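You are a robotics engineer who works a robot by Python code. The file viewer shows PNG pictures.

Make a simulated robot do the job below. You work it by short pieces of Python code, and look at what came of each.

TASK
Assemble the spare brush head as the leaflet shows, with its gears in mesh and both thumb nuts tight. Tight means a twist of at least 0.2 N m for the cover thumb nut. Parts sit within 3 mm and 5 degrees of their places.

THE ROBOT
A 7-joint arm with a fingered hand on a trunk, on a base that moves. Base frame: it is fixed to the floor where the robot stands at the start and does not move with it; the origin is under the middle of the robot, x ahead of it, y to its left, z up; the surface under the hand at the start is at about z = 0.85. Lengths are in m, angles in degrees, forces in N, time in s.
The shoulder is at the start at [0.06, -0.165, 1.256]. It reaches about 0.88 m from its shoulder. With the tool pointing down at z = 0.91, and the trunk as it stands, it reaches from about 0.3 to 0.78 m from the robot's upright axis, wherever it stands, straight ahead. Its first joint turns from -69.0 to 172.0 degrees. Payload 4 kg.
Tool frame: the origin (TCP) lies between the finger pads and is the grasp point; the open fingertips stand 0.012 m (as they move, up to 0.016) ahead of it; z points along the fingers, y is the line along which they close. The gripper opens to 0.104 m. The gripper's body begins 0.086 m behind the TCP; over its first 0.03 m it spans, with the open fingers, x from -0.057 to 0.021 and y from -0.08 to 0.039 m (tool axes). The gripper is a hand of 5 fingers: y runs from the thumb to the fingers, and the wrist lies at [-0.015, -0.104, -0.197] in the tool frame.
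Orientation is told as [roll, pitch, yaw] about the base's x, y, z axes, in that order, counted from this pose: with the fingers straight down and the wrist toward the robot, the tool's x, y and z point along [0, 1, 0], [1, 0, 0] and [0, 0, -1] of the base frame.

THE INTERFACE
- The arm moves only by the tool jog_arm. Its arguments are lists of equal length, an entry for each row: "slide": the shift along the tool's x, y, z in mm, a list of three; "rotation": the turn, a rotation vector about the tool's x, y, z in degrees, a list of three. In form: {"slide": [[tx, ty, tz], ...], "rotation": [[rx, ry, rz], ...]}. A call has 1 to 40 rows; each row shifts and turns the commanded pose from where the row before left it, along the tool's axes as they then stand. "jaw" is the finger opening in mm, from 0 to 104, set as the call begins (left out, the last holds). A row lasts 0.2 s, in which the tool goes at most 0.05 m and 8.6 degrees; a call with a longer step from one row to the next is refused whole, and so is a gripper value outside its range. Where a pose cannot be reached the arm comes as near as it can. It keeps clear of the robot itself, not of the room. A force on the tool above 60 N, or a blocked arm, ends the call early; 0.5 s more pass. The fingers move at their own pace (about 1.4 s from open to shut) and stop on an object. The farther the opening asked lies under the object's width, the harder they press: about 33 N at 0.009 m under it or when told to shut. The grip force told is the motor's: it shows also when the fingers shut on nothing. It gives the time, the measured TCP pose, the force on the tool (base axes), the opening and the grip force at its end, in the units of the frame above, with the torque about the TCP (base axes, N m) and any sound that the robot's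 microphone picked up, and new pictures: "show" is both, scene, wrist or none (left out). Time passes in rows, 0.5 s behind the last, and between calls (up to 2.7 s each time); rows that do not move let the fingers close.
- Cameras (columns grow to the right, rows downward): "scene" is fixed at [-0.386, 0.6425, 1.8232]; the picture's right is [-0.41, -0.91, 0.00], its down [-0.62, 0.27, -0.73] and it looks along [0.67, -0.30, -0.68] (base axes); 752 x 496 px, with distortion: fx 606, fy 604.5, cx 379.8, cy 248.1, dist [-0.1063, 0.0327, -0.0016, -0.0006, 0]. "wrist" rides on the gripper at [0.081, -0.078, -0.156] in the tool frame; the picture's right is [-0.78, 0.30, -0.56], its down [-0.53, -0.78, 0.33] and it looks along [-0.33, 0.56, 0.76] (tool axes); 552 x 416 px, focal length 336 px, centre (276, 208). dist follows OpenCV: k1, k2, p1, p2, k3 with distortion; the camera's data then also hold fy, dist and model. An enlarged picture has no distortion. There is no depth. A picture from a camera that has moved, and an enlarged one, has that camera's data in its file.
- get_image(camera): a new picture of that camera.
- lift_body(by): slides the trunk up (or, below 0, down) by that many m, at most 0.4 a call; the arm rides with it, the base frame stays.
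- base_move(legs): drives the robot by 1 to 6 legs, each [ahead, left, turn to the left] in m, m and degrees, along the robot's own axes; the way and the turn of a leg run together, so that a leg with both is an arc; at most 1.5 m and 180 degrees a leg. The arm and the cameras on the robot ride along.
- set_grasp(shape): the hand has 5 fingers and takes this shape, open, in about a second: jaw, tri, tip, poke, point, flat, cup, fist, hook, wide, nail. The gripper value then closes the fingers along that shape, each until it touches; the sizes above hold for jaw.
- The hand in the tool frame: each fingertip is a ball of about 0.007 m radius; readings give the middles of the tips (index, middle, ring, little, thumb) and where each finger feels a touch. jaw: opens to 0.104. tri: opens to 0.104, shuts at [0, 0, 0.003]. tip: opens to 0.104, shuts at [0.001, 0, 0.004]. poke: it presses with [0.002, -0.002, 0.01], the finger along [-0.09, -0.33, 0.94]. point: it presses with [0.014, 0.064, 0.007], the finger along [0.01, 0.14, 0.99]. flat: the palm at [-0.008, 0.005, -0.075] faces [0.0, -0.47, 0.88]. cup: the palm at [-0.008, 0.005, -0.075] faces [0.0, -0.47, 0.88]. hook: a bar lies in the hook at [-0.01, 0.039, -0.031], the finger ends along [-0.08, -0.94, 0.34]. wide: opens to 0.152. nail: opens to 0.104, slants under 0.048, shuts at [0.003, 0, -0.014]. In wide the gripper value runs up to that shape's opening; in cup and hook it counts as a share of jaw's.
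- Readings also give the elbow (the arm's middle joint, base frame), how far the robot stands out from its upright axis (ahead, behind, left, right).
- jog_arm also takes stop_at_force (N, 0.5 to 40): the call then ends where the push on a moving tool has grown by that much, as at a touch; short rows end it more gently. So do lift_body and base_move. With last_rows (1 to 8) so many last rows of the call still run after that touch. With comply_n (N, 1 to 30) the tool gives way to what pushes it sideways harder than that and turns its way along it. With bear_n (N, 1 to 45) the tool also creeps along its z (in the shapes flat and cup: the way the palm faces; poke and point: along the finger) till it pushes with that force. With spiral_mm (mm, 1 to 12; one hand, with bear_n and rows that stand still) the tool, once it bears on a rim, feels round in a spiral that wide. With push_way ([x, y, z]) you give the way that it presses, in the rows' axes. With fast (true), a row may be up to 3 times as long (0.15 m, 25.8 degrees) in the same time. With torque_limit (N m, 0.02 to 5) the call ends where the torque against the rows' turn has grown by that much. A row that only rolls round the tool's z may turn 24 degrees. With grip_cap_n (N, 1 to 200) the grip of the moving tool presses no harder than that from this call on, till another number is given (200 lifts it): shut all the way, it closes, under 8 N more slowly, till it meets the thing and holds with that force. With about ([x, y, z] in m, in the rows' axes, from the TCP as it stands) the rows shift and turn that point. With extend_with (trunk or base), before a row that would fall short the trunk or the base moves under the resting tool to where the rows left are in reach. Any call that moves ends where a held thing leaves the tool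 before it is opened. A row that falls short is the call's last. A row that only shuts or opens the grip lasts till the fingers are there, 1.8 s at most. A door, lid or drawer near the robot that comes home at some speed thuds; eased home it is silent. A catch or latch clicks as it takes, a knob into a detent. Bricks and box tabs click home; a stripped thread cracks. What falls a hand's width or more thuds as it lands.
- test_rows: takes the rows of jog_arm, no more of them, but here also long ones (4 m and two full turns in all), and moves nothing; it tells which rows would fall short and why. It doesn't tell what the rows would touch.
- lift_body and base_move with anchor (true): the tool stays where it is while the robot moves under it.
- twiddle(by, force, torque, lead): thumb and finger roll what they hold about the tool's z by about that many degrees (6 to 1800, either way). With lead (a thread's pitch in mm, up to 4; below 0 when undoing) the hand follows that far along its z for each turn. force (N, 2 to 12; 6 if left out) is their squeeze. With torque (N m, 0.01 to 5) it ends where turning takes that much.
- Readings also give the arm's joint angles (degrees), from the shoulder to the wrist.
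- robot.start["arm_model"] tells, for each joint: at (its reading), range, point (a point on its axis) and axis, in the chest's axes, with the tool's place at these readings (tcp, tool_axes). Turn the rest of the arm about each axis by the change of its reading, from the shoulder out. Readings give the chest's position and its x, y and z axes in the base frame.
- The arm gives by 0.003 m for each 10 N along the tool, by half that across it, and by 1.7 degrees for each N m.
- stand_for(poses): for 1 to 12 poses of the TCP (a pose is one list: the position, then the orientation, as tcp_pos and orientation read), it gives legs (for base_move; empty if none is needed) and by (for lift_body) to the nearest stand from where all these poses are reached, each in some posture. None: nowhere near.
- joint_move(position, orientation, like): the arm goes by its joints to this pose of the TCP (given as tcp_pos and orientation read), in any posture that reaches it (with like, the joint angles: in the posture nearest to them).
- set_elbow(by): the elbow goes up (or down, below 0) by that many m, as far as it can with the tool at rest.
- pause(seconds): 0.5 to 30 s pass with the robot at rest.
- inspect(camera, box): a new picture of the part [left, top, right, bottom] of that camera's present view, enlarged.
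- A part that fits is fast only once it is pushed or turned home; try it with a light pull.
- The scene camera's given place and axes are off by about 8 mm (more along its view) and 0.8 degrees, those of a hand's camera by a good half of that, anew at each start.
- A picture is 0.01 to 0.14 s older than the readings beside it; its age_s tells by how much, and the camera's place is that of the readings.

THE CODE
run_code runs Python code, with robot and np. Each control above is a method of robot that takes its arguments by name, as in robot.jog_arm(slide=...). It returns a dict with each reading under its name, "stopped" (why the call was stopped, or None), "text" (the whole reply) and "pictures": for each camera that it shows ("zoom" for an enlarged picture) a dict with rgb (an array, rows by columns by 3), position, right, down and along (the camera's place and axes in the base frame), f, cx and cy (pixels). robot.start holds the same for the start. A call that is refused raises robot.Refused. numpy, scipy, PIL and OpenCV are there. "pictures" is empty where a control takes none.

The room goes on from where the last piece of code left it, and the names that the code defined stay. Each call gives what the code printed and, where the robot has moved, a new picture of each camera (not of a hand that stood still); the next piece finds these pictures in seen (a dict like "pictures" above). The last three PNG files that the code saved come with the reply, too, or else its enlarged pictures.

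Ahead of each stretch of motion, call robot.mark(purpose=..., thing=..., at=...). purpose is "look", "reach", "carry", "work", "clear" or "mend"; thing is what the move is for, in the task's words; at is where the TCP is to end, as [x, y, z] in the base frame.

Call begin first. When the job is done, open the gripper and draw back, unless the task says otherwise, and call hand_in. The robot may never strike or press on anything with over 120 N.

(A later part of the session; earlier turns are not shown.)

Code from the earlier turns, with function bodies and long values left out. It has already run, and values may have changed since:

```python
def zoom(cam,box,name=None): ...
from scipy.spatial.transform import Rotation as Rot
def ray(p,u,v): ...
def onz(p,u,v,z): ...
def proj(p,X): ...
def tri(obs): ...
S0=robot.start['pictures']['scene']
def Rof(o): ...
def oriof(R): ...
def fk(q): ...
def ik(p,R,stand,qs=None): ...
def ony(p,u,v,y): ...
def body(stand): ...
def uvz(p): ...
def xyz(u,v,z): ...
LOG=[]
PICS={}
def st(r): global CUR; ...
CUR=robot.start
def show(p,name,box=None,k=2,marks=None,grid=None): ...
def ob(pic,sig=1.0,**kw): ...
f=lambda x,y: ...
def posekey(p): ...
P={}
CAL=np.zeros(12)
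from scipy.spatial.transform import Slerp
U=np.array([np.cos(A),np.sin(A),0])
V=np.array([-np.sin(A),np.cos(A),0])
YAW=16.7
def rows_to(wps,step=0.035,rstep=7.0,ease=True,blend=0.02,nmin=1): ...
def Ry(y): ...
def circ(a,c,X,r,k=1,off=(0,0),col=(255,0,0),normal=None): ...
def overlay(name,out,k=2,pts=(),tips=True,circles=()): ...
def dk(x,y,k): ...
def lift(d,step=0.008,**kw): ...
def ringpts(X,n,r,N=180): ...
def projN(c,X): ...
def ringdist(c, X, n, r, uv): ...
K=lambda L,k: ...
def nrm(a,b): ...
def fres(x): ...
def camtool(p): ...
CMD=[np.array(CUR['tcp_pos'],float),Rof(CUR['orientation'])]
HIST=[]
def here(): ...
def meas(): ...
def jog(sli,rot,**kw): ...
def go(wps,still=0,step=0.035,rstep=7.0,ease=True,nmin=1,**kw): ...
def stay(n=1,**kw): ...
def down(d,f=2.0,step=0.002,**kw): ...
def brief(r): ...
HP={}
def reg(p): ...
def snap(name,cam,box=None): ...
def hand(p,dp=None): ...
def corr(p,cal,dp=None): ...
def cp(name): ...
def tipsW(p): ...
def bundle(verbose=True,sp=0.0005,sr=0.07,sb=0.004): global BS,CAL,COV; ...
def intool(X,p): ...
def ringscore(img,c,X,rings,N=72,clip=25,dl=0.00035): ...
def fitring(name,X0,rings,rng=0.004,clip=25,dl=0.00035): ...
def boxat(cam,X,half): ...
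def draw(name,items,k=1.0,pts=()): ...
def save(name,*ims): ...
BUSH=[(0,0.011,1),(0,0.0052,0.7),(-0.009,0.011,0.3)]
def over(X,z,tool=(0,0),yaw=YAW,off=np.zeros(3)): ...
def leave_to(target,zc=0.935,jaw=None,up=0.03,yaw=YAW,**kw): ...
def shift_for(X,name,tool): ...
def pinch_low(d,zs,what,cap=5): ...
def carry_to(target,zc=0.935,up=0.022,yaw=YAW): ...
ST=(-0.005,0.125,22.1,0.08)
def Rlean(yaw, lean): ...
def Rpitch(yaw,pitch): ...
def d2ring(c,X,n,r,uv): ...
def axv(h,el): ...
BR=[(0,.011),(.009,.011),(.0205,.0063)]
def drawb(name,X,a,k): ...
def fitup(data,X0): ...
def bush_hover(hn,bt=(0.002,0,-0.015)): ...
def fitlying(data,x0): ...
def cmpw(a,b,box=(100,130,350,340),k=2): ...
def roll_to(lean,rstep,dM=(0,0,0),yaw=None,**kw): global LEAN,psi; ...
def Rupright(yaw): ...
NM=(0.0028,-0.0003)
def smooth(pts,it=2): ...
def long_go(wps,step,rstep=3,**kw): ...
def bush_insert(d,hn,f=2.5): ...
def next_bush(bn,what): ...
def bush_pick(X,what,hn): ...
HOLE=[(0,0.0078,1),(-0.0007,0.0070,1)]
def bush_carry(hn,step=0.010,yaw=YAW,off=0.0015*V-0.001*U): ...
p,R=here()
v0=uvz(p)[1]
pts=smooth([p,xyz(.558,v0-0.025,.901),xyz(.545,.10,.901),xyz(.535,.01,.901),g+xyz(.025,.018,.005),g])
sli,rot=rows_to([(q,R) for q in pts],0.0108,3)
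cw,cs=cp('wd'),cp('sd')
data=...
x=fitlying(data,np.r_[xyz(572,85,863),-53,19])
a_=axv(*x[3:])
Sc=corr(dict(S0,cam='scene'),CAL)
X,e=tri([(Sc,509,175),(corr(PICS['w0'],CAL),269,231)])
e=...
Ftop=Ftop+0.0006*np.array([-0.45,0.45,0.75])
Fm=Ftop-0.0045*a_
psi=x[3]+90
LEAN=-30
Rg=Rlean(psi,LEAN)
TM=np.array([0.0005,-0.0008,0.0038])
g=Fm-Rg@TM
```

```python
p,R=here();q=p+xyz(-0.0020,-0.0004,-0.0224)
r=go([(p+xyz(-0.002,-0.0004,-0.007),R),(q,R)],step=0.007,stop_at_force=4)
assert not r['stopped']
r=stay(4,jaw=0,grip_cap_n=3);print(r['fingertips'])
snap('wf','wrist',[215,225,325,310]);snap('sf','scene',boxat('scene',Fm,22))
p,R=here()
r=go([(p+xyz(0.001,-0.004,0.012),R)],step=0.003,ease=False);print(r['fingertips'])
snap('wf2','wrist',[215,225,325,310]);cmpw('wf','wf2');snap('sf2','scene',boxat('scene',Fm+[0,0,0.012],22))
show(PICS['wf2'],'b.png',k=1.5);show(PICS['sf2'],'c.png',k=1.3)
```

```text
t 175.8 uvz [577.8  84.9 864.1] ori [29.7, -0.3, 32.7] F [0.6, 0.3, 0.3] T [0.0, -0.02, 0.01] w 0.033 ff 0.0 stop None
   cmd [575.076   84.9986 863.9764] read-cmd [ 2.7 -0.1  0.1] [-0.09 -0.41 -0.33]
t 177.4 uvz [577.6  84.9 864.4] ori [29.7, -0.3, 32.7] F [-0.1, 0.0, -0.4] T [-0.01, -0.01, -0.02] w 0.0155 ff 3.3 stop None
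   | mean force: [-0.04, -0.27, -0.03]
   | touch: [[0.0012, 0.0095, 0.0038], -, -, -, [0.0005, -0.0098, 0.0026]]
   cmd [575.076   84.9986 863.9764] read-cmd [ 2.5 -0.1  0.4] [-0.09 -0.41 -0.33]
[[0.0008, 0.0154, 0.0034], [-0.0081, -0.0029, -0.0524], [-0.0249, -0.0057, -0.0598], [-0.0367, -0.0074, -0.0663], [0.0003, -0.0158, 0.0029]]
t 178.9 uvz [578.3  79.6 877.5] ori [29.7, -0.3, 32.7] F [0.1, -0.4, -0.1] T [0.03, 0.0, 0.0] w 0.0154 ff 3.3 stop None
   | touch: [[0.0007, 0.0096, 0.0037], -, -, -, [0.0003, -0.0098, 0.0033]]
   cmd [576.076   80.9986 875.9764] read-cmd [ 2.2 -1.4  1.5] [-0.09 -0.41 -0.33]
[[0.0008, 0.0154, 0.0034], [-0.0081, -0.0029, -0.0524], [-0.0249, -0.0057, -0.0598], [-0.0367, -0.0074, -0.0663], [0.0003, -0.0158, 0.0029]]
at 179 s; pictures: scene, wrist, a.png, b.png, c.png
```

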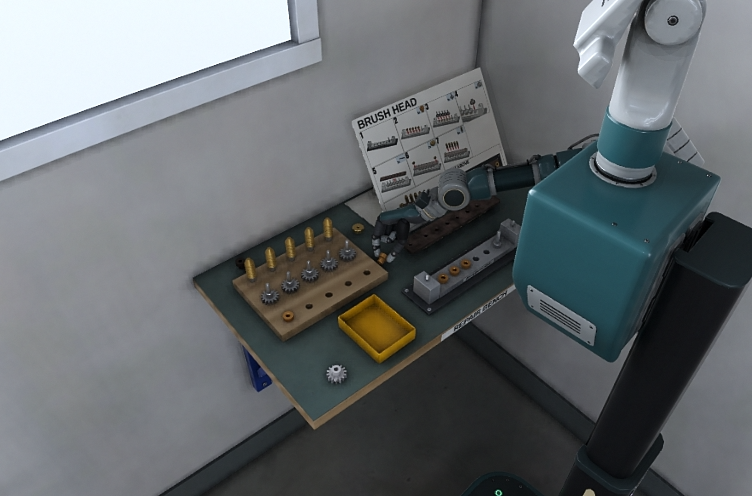

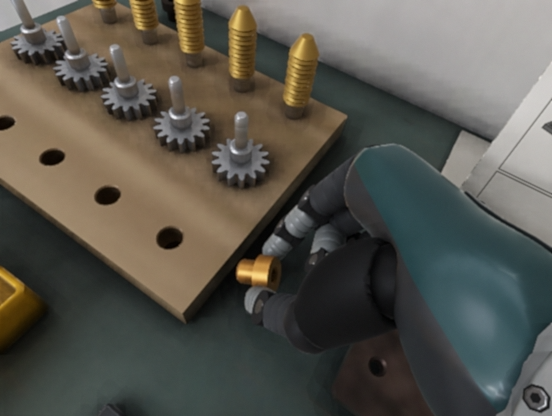

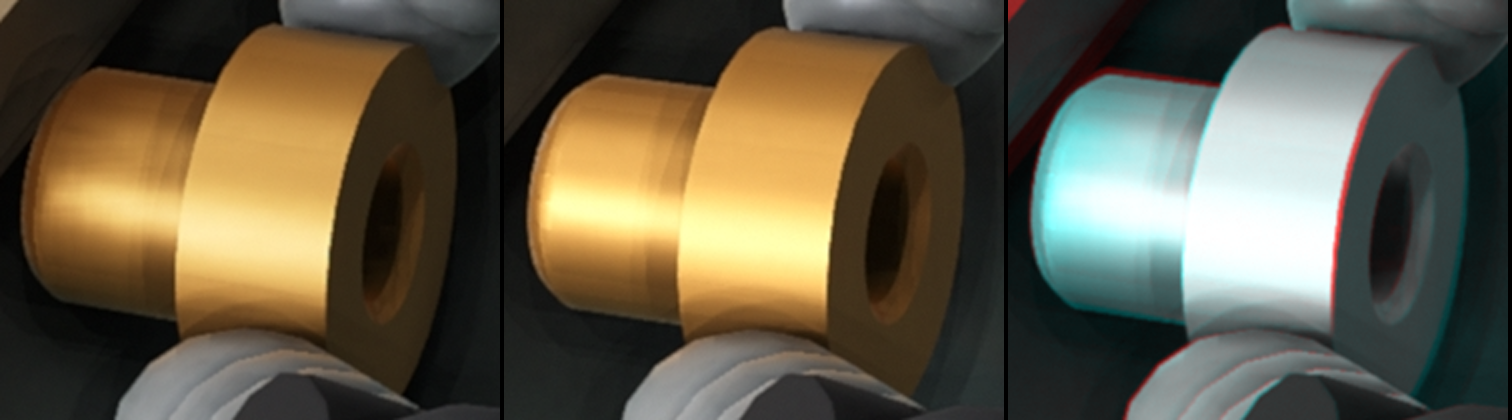

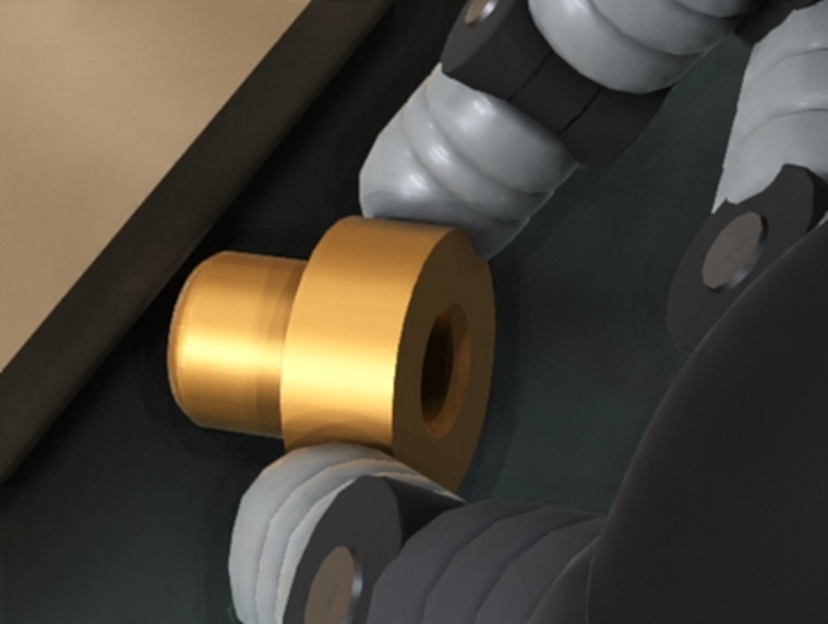

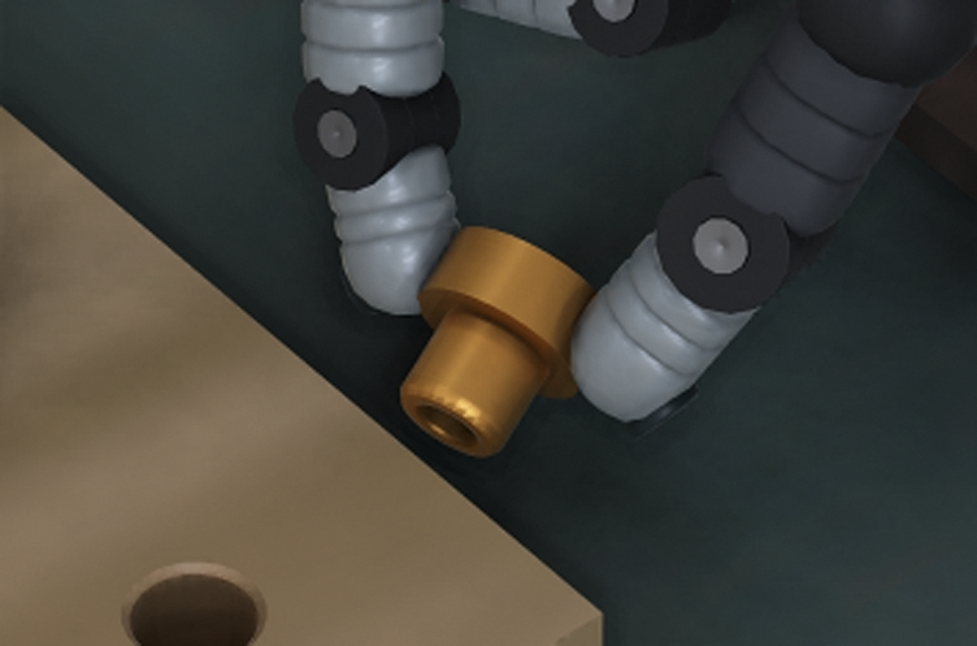

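```python
cw,cs=cp('wf2'),cp('sf2')
data=[(cw,0,K([(458,228),(432,250),(407,315),(394,400),(392,450),(488,262),(495,330),(485,410),(460,490)],1.5)),(cw,1,K([(350,216),(322,240),(292,305),(281,380),(284,445)],1.5)),(cw,2,K([(210,258),(182,290),(168,345),(171,390)],1.5)),
(cs,0,K([(470,227),(500,230),(550,253),(593,286)],1.3)),(cs,1,K([(418,298),(432,285),(470,292),(520,320),(560,357),(573,385),(560,398)],1.3)),(cs,2,K([(402,410),(425,440),(475,457)],1.3))]
x=fitlying(data,np.r_[xyz(578,79,875),-57,19]);a_=axv(*x[3:]);Ftop=x[:3]/1000
T_,R_=hand(PICS['wf2']);BTt=R_.T@(Ftop-T_);BAt=R_.T@a_;print(BTt*1000,BAt,'mid',(BTt-0.0045*BAt)*1000)
Ru=Rupright(33);print(oriof(Ru))
p,R=here();Rm=Slerp([0,1],Rot.from_matrix([R,Ru]))
pts=smooth([p,p+xyz(-0.01,-0.008,0.022),xyz(.53,.035,.905)])
L=np.cumsum([np.linalg.norm(b-a) for a,b in zip([p]+pts[:-1],pts)])
w=[(q,Rm(0.55*l/L[-1]).as_matrix()) for q,l in zip(pts,L)]
robot.mark(purpose='carry',thing='fourth bushing',at=list(P['h4']+[0,0,0.012]))
r=go(w,step=0.006,rstep=2.6)
snap('wf3','wrist',[215,225,325,310]);cmpw('wf2','wf3')
```

```text
top [578.7054  78.236  872.4106] head,elev [-56.2132  19.3006] rms 0.3195366511826009
[-3.5852  0.3003  2.1544] [-0.6561  0.0186 -0.7544] mid [-0.6327  0.2166  5.5494]
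[-41.0121  -1.0655  32.9908]
t 182.6 uvz [530.7  34.9 905.2] ori [-9.0, -0.7, 32.9] F [0.2, 0.2, -0.1] T [0.02, 0.0, 0.0] w 0.0148 ff 3.4 stop None
   | touch: [[0.0008, 0.0105, 0.0039], -, -, -, [0.0009, -0.0101, 0.0025]]
   cmd [530.  35. 905.] read-cmd [ 0.7 -0.1  0.2] [ 0.11 -0.07  0.06]
at 183 s; pictures: scene, wrist, a.png
```

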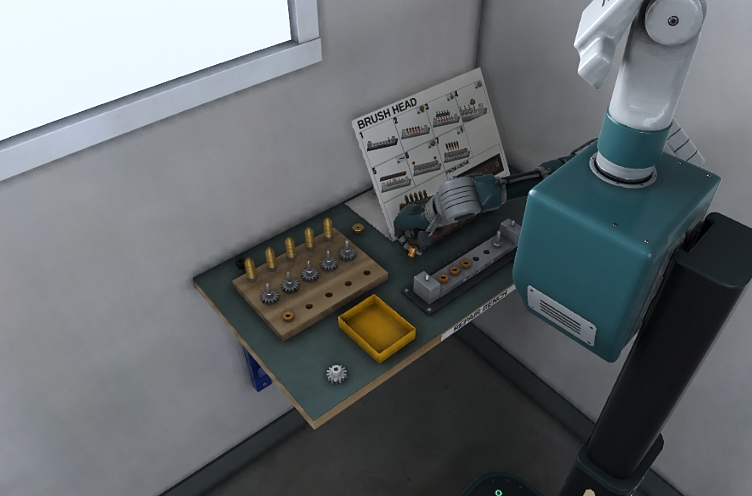

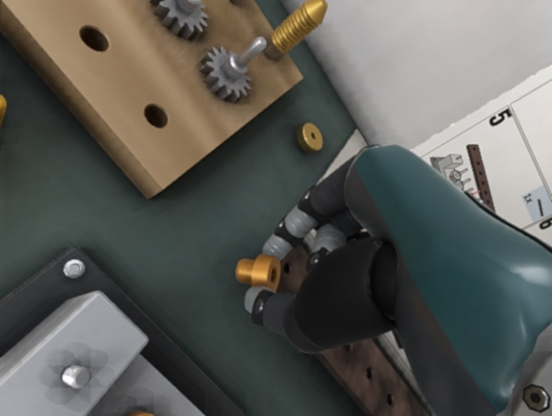

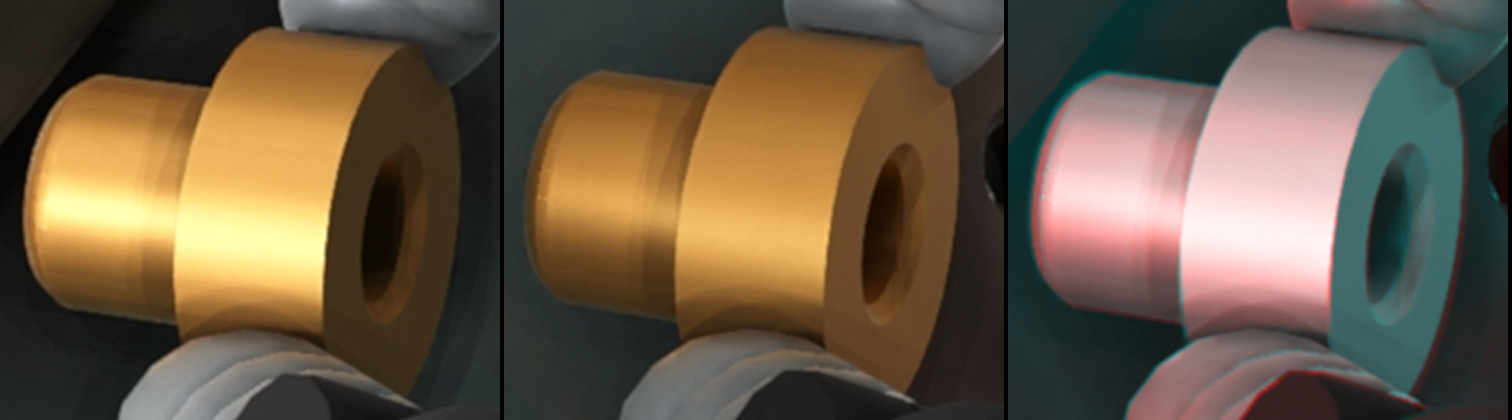

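```python
BTt=BTt-0.001*np.array([-0.43,0.41,0.82])
g=P['h4']+[0,0,0.030]-Ru@BTt
p,R=here();Rm=Slerp([0,1],Rot.from_matrix([R,Ru]))
pts=smooth([p,g+xyz(0.035,0.02,0.008),g+xyz(0.006,0.003,0.006),g])
L=np.cumsum([np.linalg.norm(b-a) for a,b in zip([p]+pts[:-1],pts)])
w=[(q,Rm(min(1,1.15*l/L[-1])).as_matrix()) for q,l in zip(pts,L)]
sli,rot=rows_to(w,0.007,2.6);print(len(sli),robot.test_rows(slide=sli,rotation=rot)['text'])
r=go(w,step=0.007,rstep=2.6)
snap('wf4','wrist',[215,225,325,310]);cmpw('wf3','wf4')
snap('wh','wrist',[170,165,360,400])
T_,R_=hand(PICS['wh']);Xt=T_+R_@BTt;at=R_@BAt
im=drawb('wh',Xt,at,2)
for n_ in ('h4','h5'):circ(im,cp('wh'),P[n_],0.0077,2,normal=[0,0,1])
for n_ in ('h2','h3'):circ(im,cp('wh'),P[n_]+[0,0,0.009],0.011,2,normal=[0,0,1])
save('b.png',im)
print(uvz(Xt-0.0205*at)*1000,uvz(P['h4'])*1000)
```

```text
23 every row is in reach
fingertips at the last pose, as now bent (base frame): [[0.454, 0.063, 0.897], [0.421, 0.079, 0.945], [0.422, 0.07, 0.962], [0.424, 0.066, 0.973], [0.428, 0.046, 0.898]]
t 187.4 uvz [438.  -74.1 900.3] ori [-41.1, -1.4, 33.0] F [0.3, -0.1, -0.7] T [0.0, -0.02, -0.01] w 0.0169 ff 3.2 stop None
   | touch: [[-0.0006, 0.0102, 0.0038], -, -, -, [-0.0002, -0.01, 0.0025]]
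   cmd [436.8956 -72.2979 900.5406] read-cmd [ 1.1 -1.8 -0.2] [ 0.11 -0.33  0.01]
[438.509  -76.4957 880.5615] [437.6848 -75.4599 871.6019]
at 187 s; pictures: scene, wrist, a.png, b.png
```

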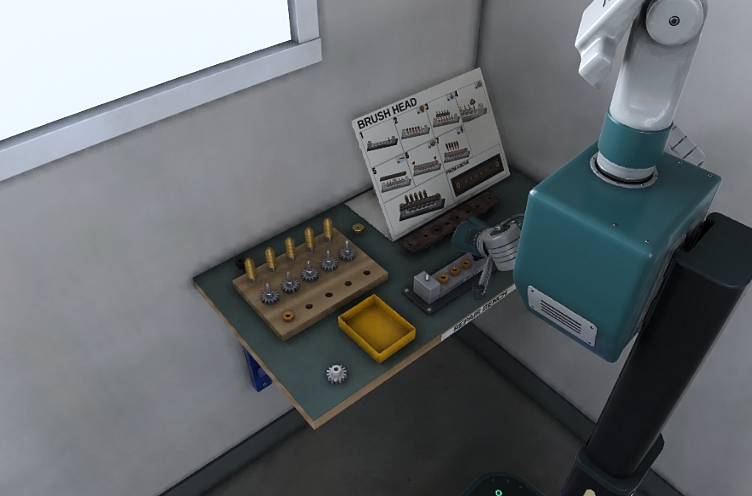

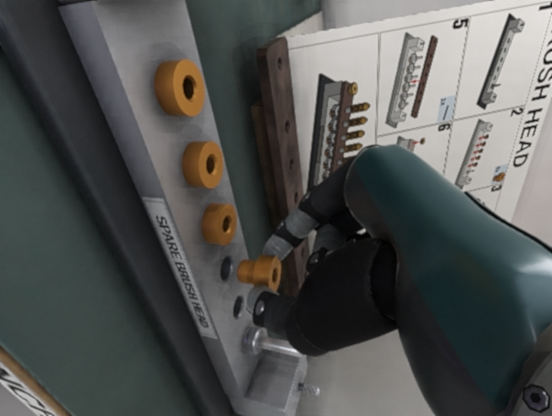

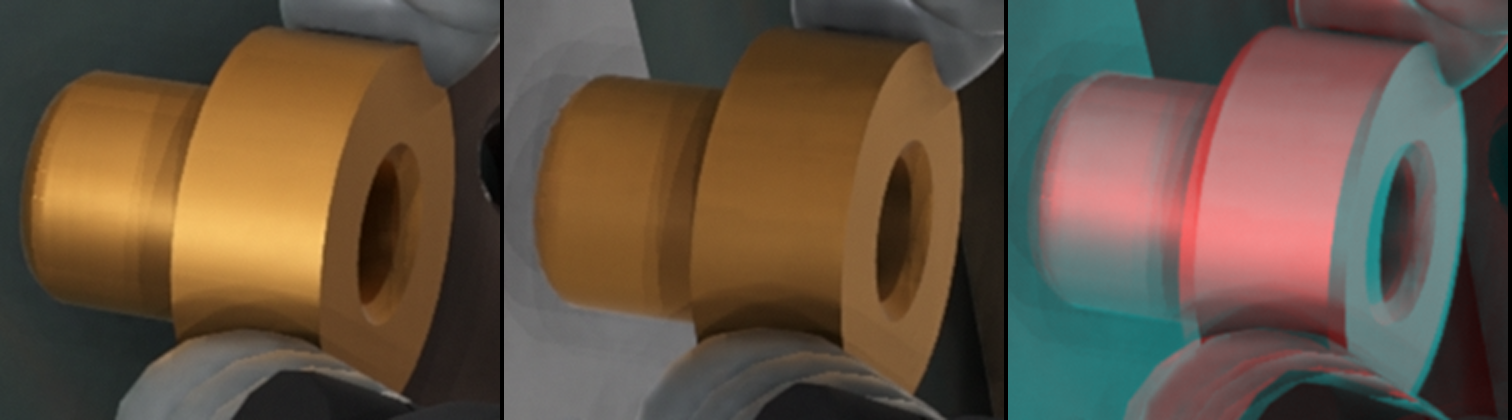

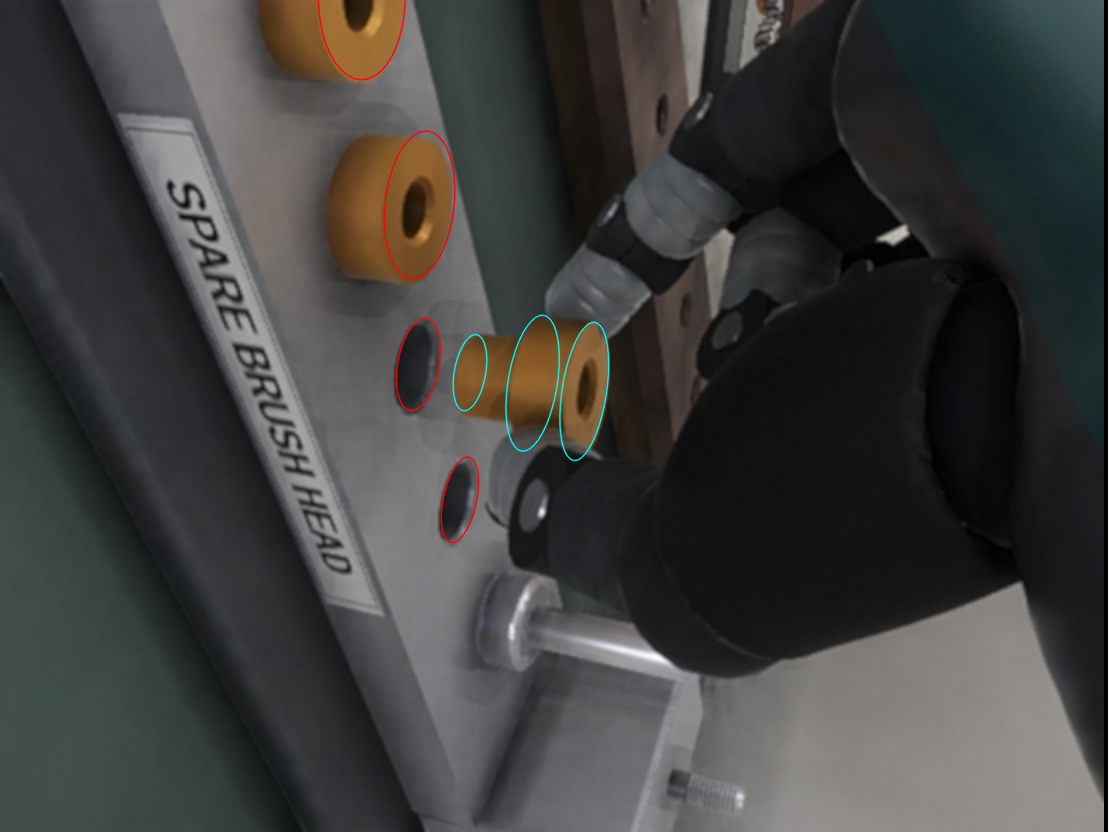

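```python
snap('wl1','wrist',[140,50,280,260]);
show(PICS['wf4'],'a.png',k=1.5);show(PICS['wl1'],'b.png',k=2,marks=[proj(cp('wl1'),P[n_]+[0,0,0.009]) for n_ in ('h1','h2','h3')])
```

```text
at 187 s; pictures: a.png, b.png
```

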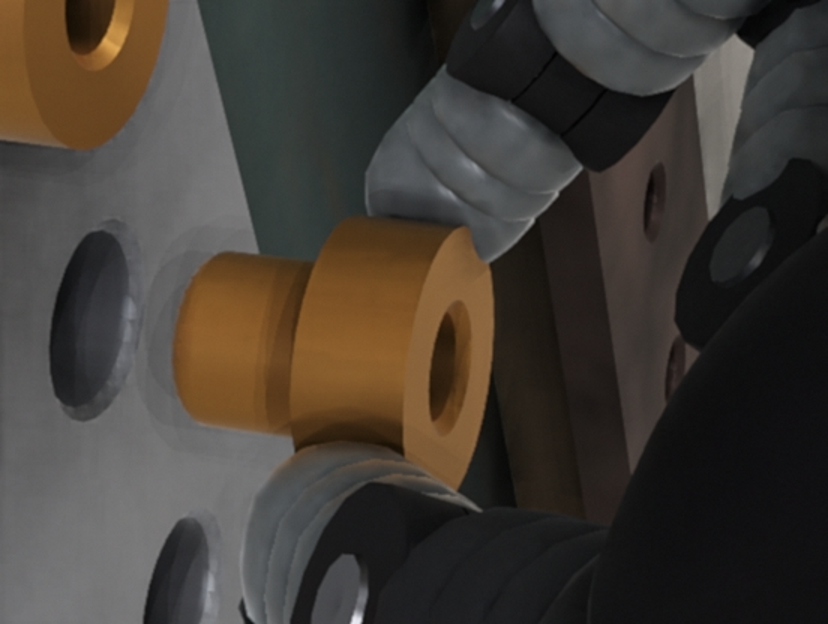

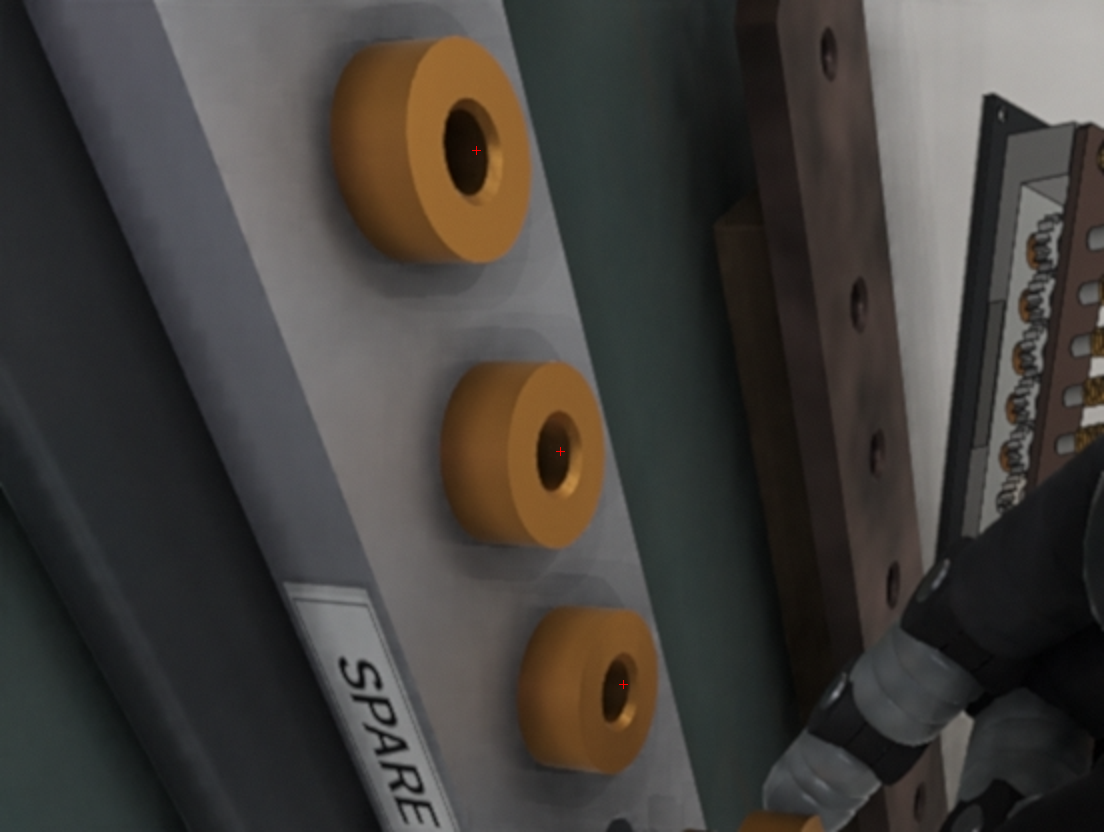

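```python
import time
print(BTt,BAt,here())
print(sorted(P.keys()))
print(list(PICS.keys()))
```

```text
[-0.0032 -0.0001  0.0013] [-0.6561  0.0186 -0.7544] (array([0.4392, 0.0563, 0.9005]), array([[-0.4006,  0.8386,  0.3691],
       [ 0.6395,  0.5444, -0.5428],
       [-0.6561,  0.0186, -0.7544]]))
['b1', 'b2', 'b3', 'b4', 'b5', 'blk', 'br1', 'br2', 'br3', 'br4', 'br5', 'bt13', 'c1', 'c2', 'c3', 'c4', 'c5', 'c6', 'cL', 'cR', 'g1', 'g2', 'g3', 'g4', 'g5', 'h1', 'h2', 'h3', 'h4', 'h5', 'nutL', 'nutR', 'pin', 'sL', 'sR', 'scLB', 'scLF', 'scRB', 'scRF']
['w0', 'w0a', 'w0b', 's0hand', 'w1', 'w2', 'w2a', 'w2b', 'w2c', 's2hand', 'Zgear', 'ZtrayL', 'ZtrayR', 'ZhL', 'ZhR', 'Zcov', 'Zhand', 'w3', 'w3a', 's3', 'w4a', 's4', 'w5a', 's5', 'w6a', 's6', 'w6b', 's6b', 'w7a', 's7', 's8', 'w9a', 's9', 'w10a', 's10', 'w11a', 's11', 'w12a', 's12', 'w13', 'w13a', 's13', 'w14a', 's14', 'wb', 'sh', 'wh', 'wd', 'sd', 'wd0', 'we', 'se', 'wf', 'sf', 'wg', 'sg', 'wf2', 'sf2', 'wf3', 'wf4', 'wf5', 'sf5', 'wf6', 'wf7', 'wl1', 'wl2', 'wlean', 'wh2', 'k0', 'k1', 'k2', 'k3', 'k4']
at 187 s; pictures: none, as the robot has not moved
```

```python
print(BR)
snap('wf8','wrist',boxat('wrist',xyz(.438,-.076,.888),50))
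snap('sf8','scene',boxat('scene',xyz(.438,-.076,.888),25))
T_,R_=hand(PICS['wf8'])
Xb=T_+R_@np.array(BTt);ab=R_@np.array(BAt)
print(uvz(Xb)*1000,ab)
save('a.png',drawb('wf8',Xb,ab,1.5),drawb('sf8',Xb,ab,1.2))
save('b.png',show(PICS['wf8'],None,k=1.5),show(PICS['sf8'],None,k=1.2))
```

```text
[(0, 0.011), (0.009, 0.011), (0.0205, 0.0063)]
[438.3736 -76.5039 901.0611] [-0.0062 -0.0023  1.    ]
at 187 s; pictures: a.png, b.png
```

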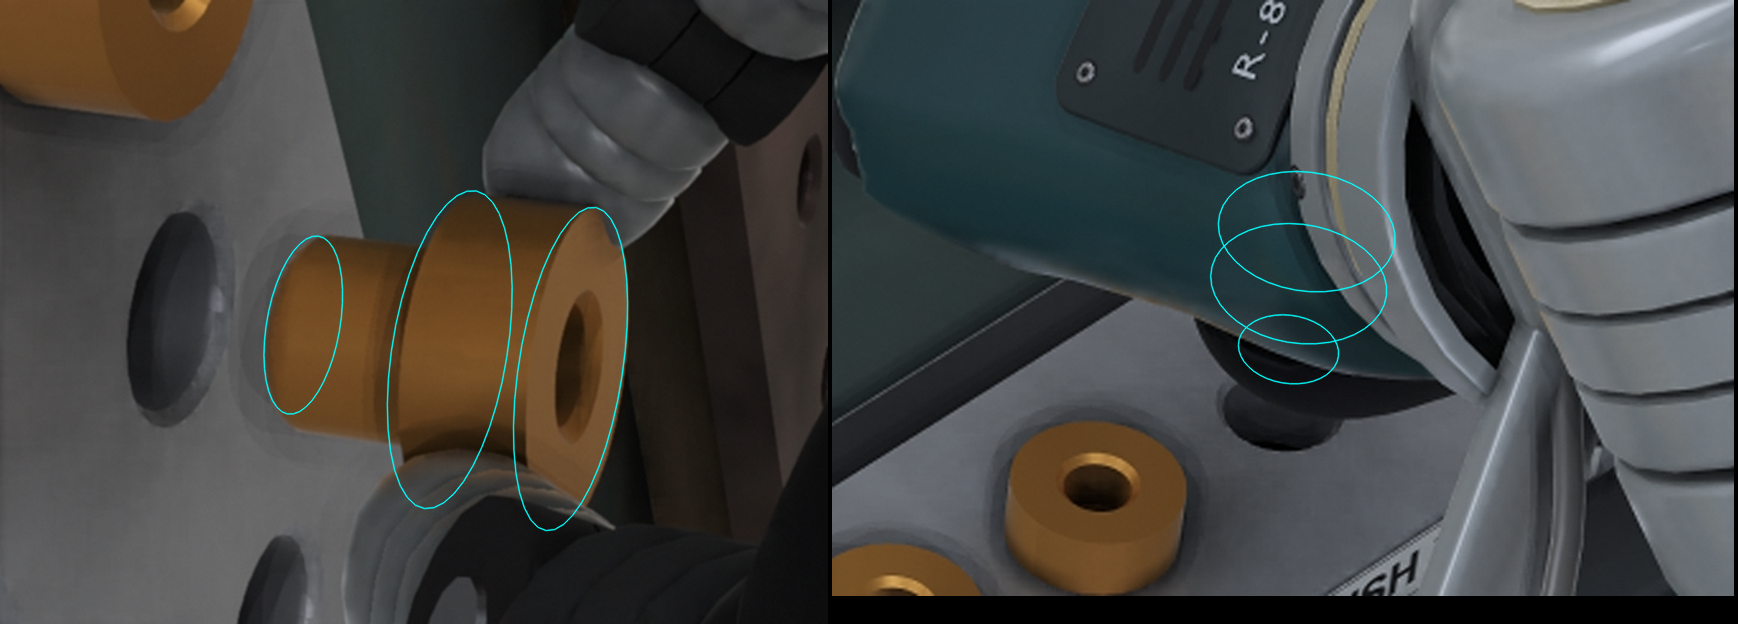

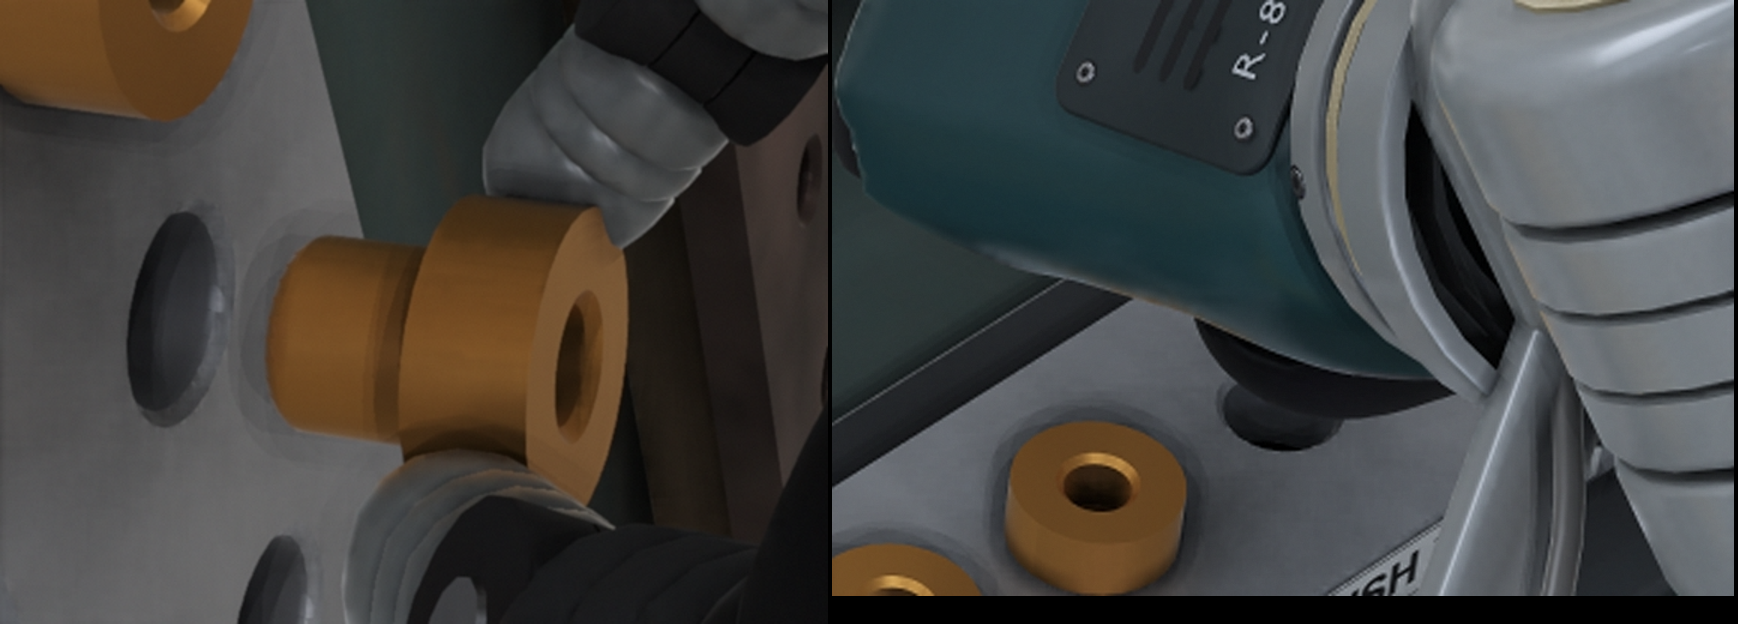

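```python
c=cp('wf8')
data=[(c,0,K([(597,207),(570,232),(545,290),(530,370),(526,450),(622,250),(628,310),(620,400),(605,465),(590,500)],1.5)),
      (c,1,K([(468,197),(440,220),(415,280),(402,360),(400,420)],1.5)),
      (c,2,K([(300,250),(280,280),(268,340),(272,390)],1.5))]
Xb,ab=fitup(data,Xb)
Xh,sh=fitring('wf8',P['h4'],HOLE);print(uvz(Xh)*1000,sh,uvz(P['h4'])*1000)
im=drawb('wf8',Xb,ab,1.5)
for dz,r_,*_ in HOLE: circ(im,c,Xh+[0,0,dz],r_,1.5,normal=[0,0,1],col=(255,0,0))
save('a.png',im)
print(tipsW(PICS['wf8']), [uvz(t)*1000 for t in tipsW(PICS['wf8'])])
```

```text
top [438.1898 -76.3302 901.6534] tilt u,v [ 2.02   -0.5203] rms 0.0905078732581064 end [437.4672 -76.1441 881.167 ]
[437.1231 -75.7698 871.6019] 36.98320770263672 [437.6848 -75.4599 871.6019]
[array([0.4543, 0.0608, 0.8977]), array([0.4208, 0.0777, 0.9457]), array([0.4225, 0.0694, 0.9617]), array([0.4238, 0.0638, 0.9739]), array([0.4283, 0.045 , 0.8983])] [array([452.6638, -72.2929, 897.7351]), array([425.3247, -46.5112, 945.6968]), array([424.6605, -54.9349, 961.6724]), array([424.242 , -60.654 , 973.8752]), array([423.1132, -79.9924, 898.3081])]
at 187 s; pictures: a.png
```

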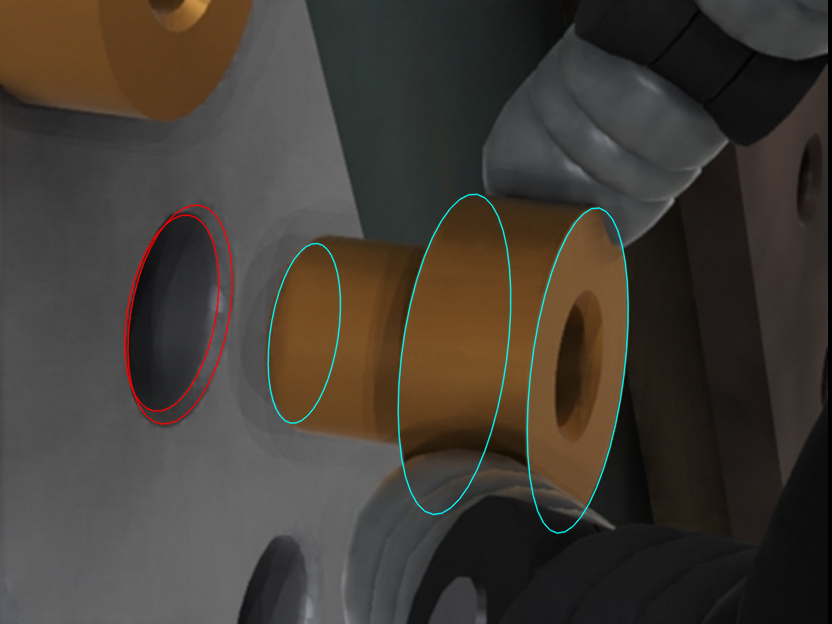

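```python
p,R=here()
q=p+xyz(-0.0005,0.0004,0)
robot.mark(purpose='carry',thing='fourth bushing',at=list(q-[0,0,0.02]))
r=go([(q-[0,0,0.005],R),(q-[0,0,0.0205],R)],step=0.0022,ease=False,stop_at_force=2.5)
snap('wf8','wrist',boxat('wrist',xyz(.438,-.076,.876),50))
save('a.png',show(PICS['wf8'],None,k=1.5))
print(uvz(here()[0])*1000)
```

```text
t 190.1 uvz [437.4 -71.5 883.9] ori [-41.1, -1.4, 33.0] F [-0.4, -0.3, 1.8] T [-0.01, 0.02, -0.01] w 0.0155 ff 3.3 stop stopped in row 10: the force on the tool changed by as much as was asked; the commanded pose now lies on the row's line, as far along as the tool got
   | touch: [[0.0001, 0.0099, 0.0042], -, -, -, [0.0008, -0.0128, 0.0051]]
   cmd [436.3956 -71.8979 883.9433] read-cmd [ 1.   0.4 -0. ] [ 0.11 -0.33  0.01]
[436.3956 -71.8979 883.9433]
at 190 s; pictures: scene, wrist, a.png
```

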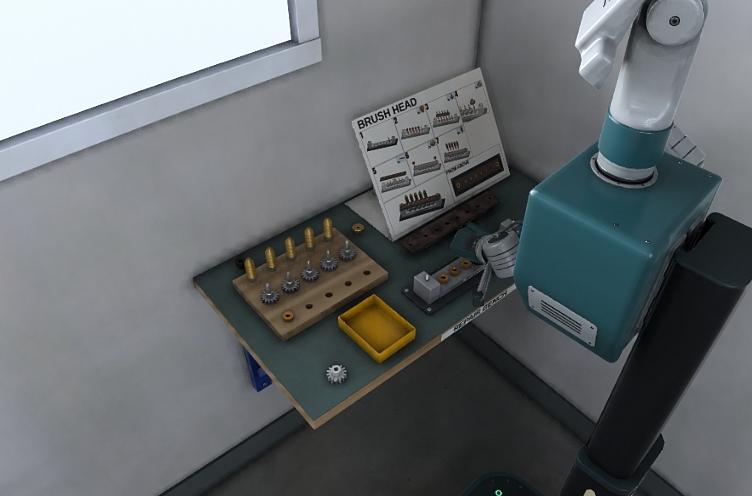

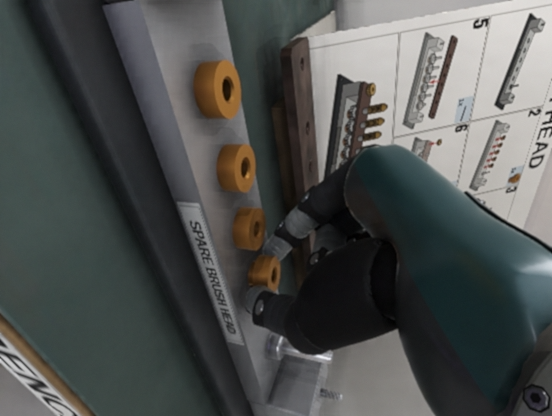

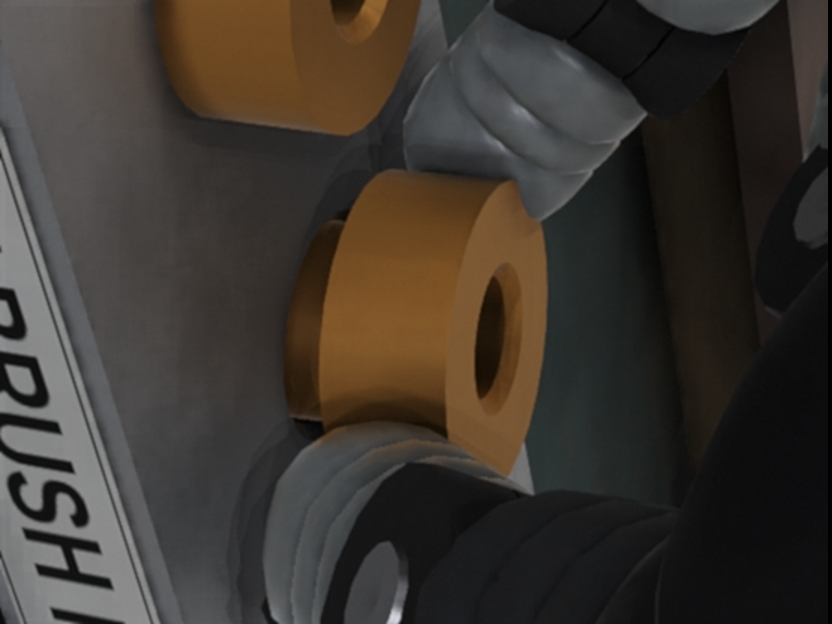

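```python
robot.mark(purpose='clear',thing='fourth bushing',at=list(here()[0]+[0,0,0.025]))
r=stay(1,jaw=30)
snap('wf8','wrist',boxat('wrist',xyz(.438,-.076,.876),50))
save('a.png',draw('wf8',[(P['h4']+[0,0,0.009],BUSH)],k=1.5))
print(ST)
for yaw in (45,58,65):
    for nm,z in (('b1',0.866),('h5',0.866)):
        try: print(yaw,nm,ik(over(P[nm],z,NM,yaw),Ry(yaw),ST))
        except Exception as e: print(e)
```

```text
t 191.7 uvz [437.6 -71.3 883.9] ori [-41.1, -1.4, 33.0] F [1.0, 0.8, 0.8] T [-0.02, 0.03, 0.0] w 0.0309 ff 0.1 stop None
   | mean force: [0.1, -0.08, 0.64]
   | touch: [-, -, -, -, [0.0027, -0.0276, 0.0122]]
   cmd [436.3956 -71.8979 883.9433] read-cmd [ 1.2  0.6 -0. ] [ 0.11 -0.33  0.01]
(-0.005, 0.125, 22.1, 0.08)
45 b1 (array([ 44.766 ,   1.5785, -72.9086,  69.4973,  16.3414, -58.6475,  48.1982]), np.float64(0.008587609249926595), np.float64(24.57848339271629))
45 h5 (array([ -8.3244,  70.783 , -32.4413, 113.4498,  35.1817, -28.7229,  26.5487]), np.float64(0.005623110156752144), np.float64(30.550204513960495))
58 b1 (array([ 48.2804,   4.1916, -76.5534,  68.8585,  27.9866, -50.723 ,  34.6438]), np.float64(0.004821381695269457), np.float64(27.191628665315093))
58 h5 (array([ -9.3374,  69.1123, -27.6745, 109.7349,  60.8495, -28.4791,  -8.9765]), np.float64(0.005422304243935159), np.float64(34.265125543411))
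65 b1 (array([ 49.1886,   4.8296, -76.7201,  67.7154,  34.7431, -47.4661,  24.473 ]), np.float64(0.00027726172731740807), np.float64(27.829581520153898))
65 h5 (array([ -7.3206,  68.8757, -28.2114, 107.5636,  72.7995, -30.3069, -25.3837]), np.float64(0.004646341807635434), np.float64(36.4363934136165))
at 192 s; pictures: scene, wrist, a.png
```

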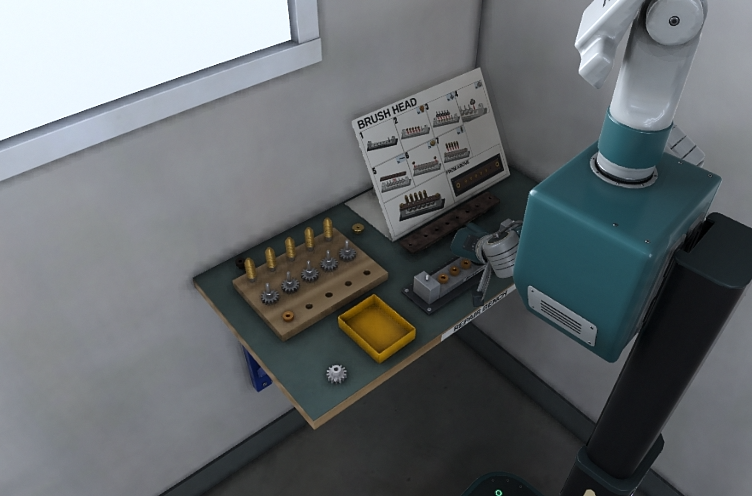

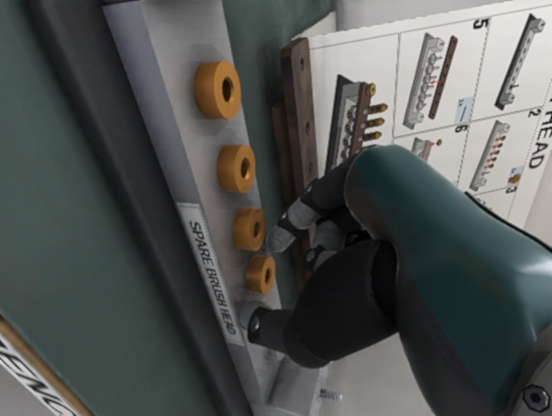

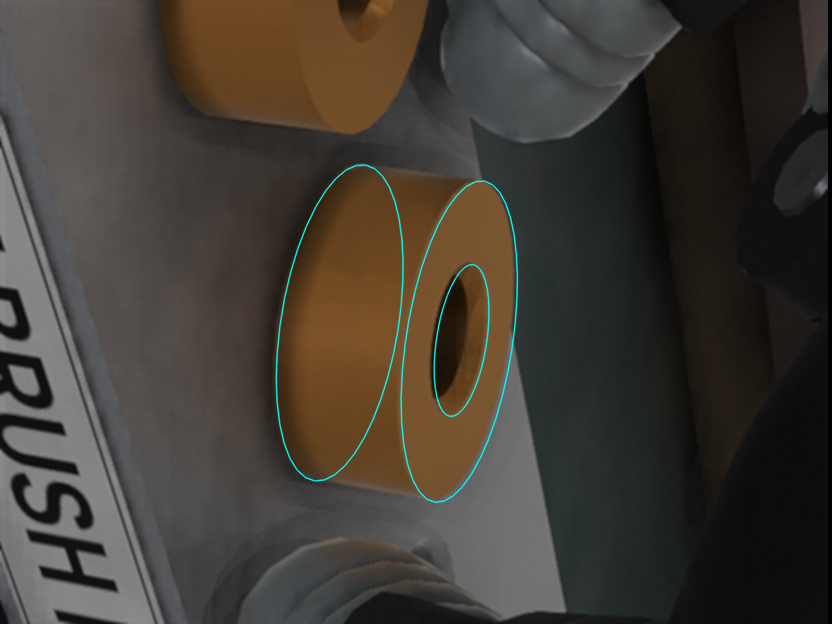

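```python
p,R=here()
g=over(P['b1'],0.897,NM,off=0.0018*V-0.0005*U)
robot.mark(purpose='clear',thing='fourth bushing',at=list(p+[0,0,0.03]))
R1=Ry(YAW)
from scipy.spatial.transform import Slerp
def Rmix(Ra,Rb,t): return Slerp([0,1],Rot.from_matrix([Ra,Rb]))([t])[0].as_matrix()
robot.mark(purpose='reach',thing='fifth bushing',at=[g[0],g[1],0.866])
wps=[(p+[0,0,0.03],R),(xyz(.445,-.04,.95),Rmix(R,R1,0.2)),(xyz(.49,.12,.96),Rmix(R,R1,0.65)),(xyz(.545,.31,.95),R1),(np.r_[g[:2]-0.008*U[:2],0.940],R1)]
r=go(wps,step=0.035)
r=st(robot.set_grasp(shape='nail'))
r=go([(g,R1)],step=0.012,jaw=33)
snap('wb','wrist',boxat('wrist',P['b1'],55))
X,s=fitring('wb',P['b1'],BUSH);print('bush',uvz(X)*1000,s,'in tool',intool(X,PICS['wb'])*1000)
snap('sh','scene',boxat('scene',P['h3'],50))
save('a.png',draw('wb',[(X,BUSH)]),draw('sh',[(P['h%d'%i]+[0,0,0.009],BUSH) for i in range(1,6)]))
```

```text
t 195.4 uvz [557.9 346.5 939.7] ori [-0.1, -0.1, 16.7] F [-0.8, -0.9, -0.9] T [0.03, -0.01, -0.01] w 0.029 ff 0.1 stop None
   cmd [556.2314 346.0425 940.    ] read-cmd [ 1.7  0.5 -0.3] [-0.07 -0.12 -0.  ]
t 198.2 uvz [565.9 346.9 898.4] ori [-0.1, -0.1, 16.7] F [0.7, 0.3, -0.6] T [-0.02, 0.01, 0.0] w 0.034 ff 0.1 stop None
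   cmd [564.2314 346.0425 897.    ] read-cmd [1.6 0.9 1.4] [-0.07 -0.12 -0.  ]
bush [563.2434 349.2413 879.647 ] 38.21653747558594 in tool [ 2.7001 -2.2678 17.0437]
at 198 s; pictures: scene, wrist, a.png
```

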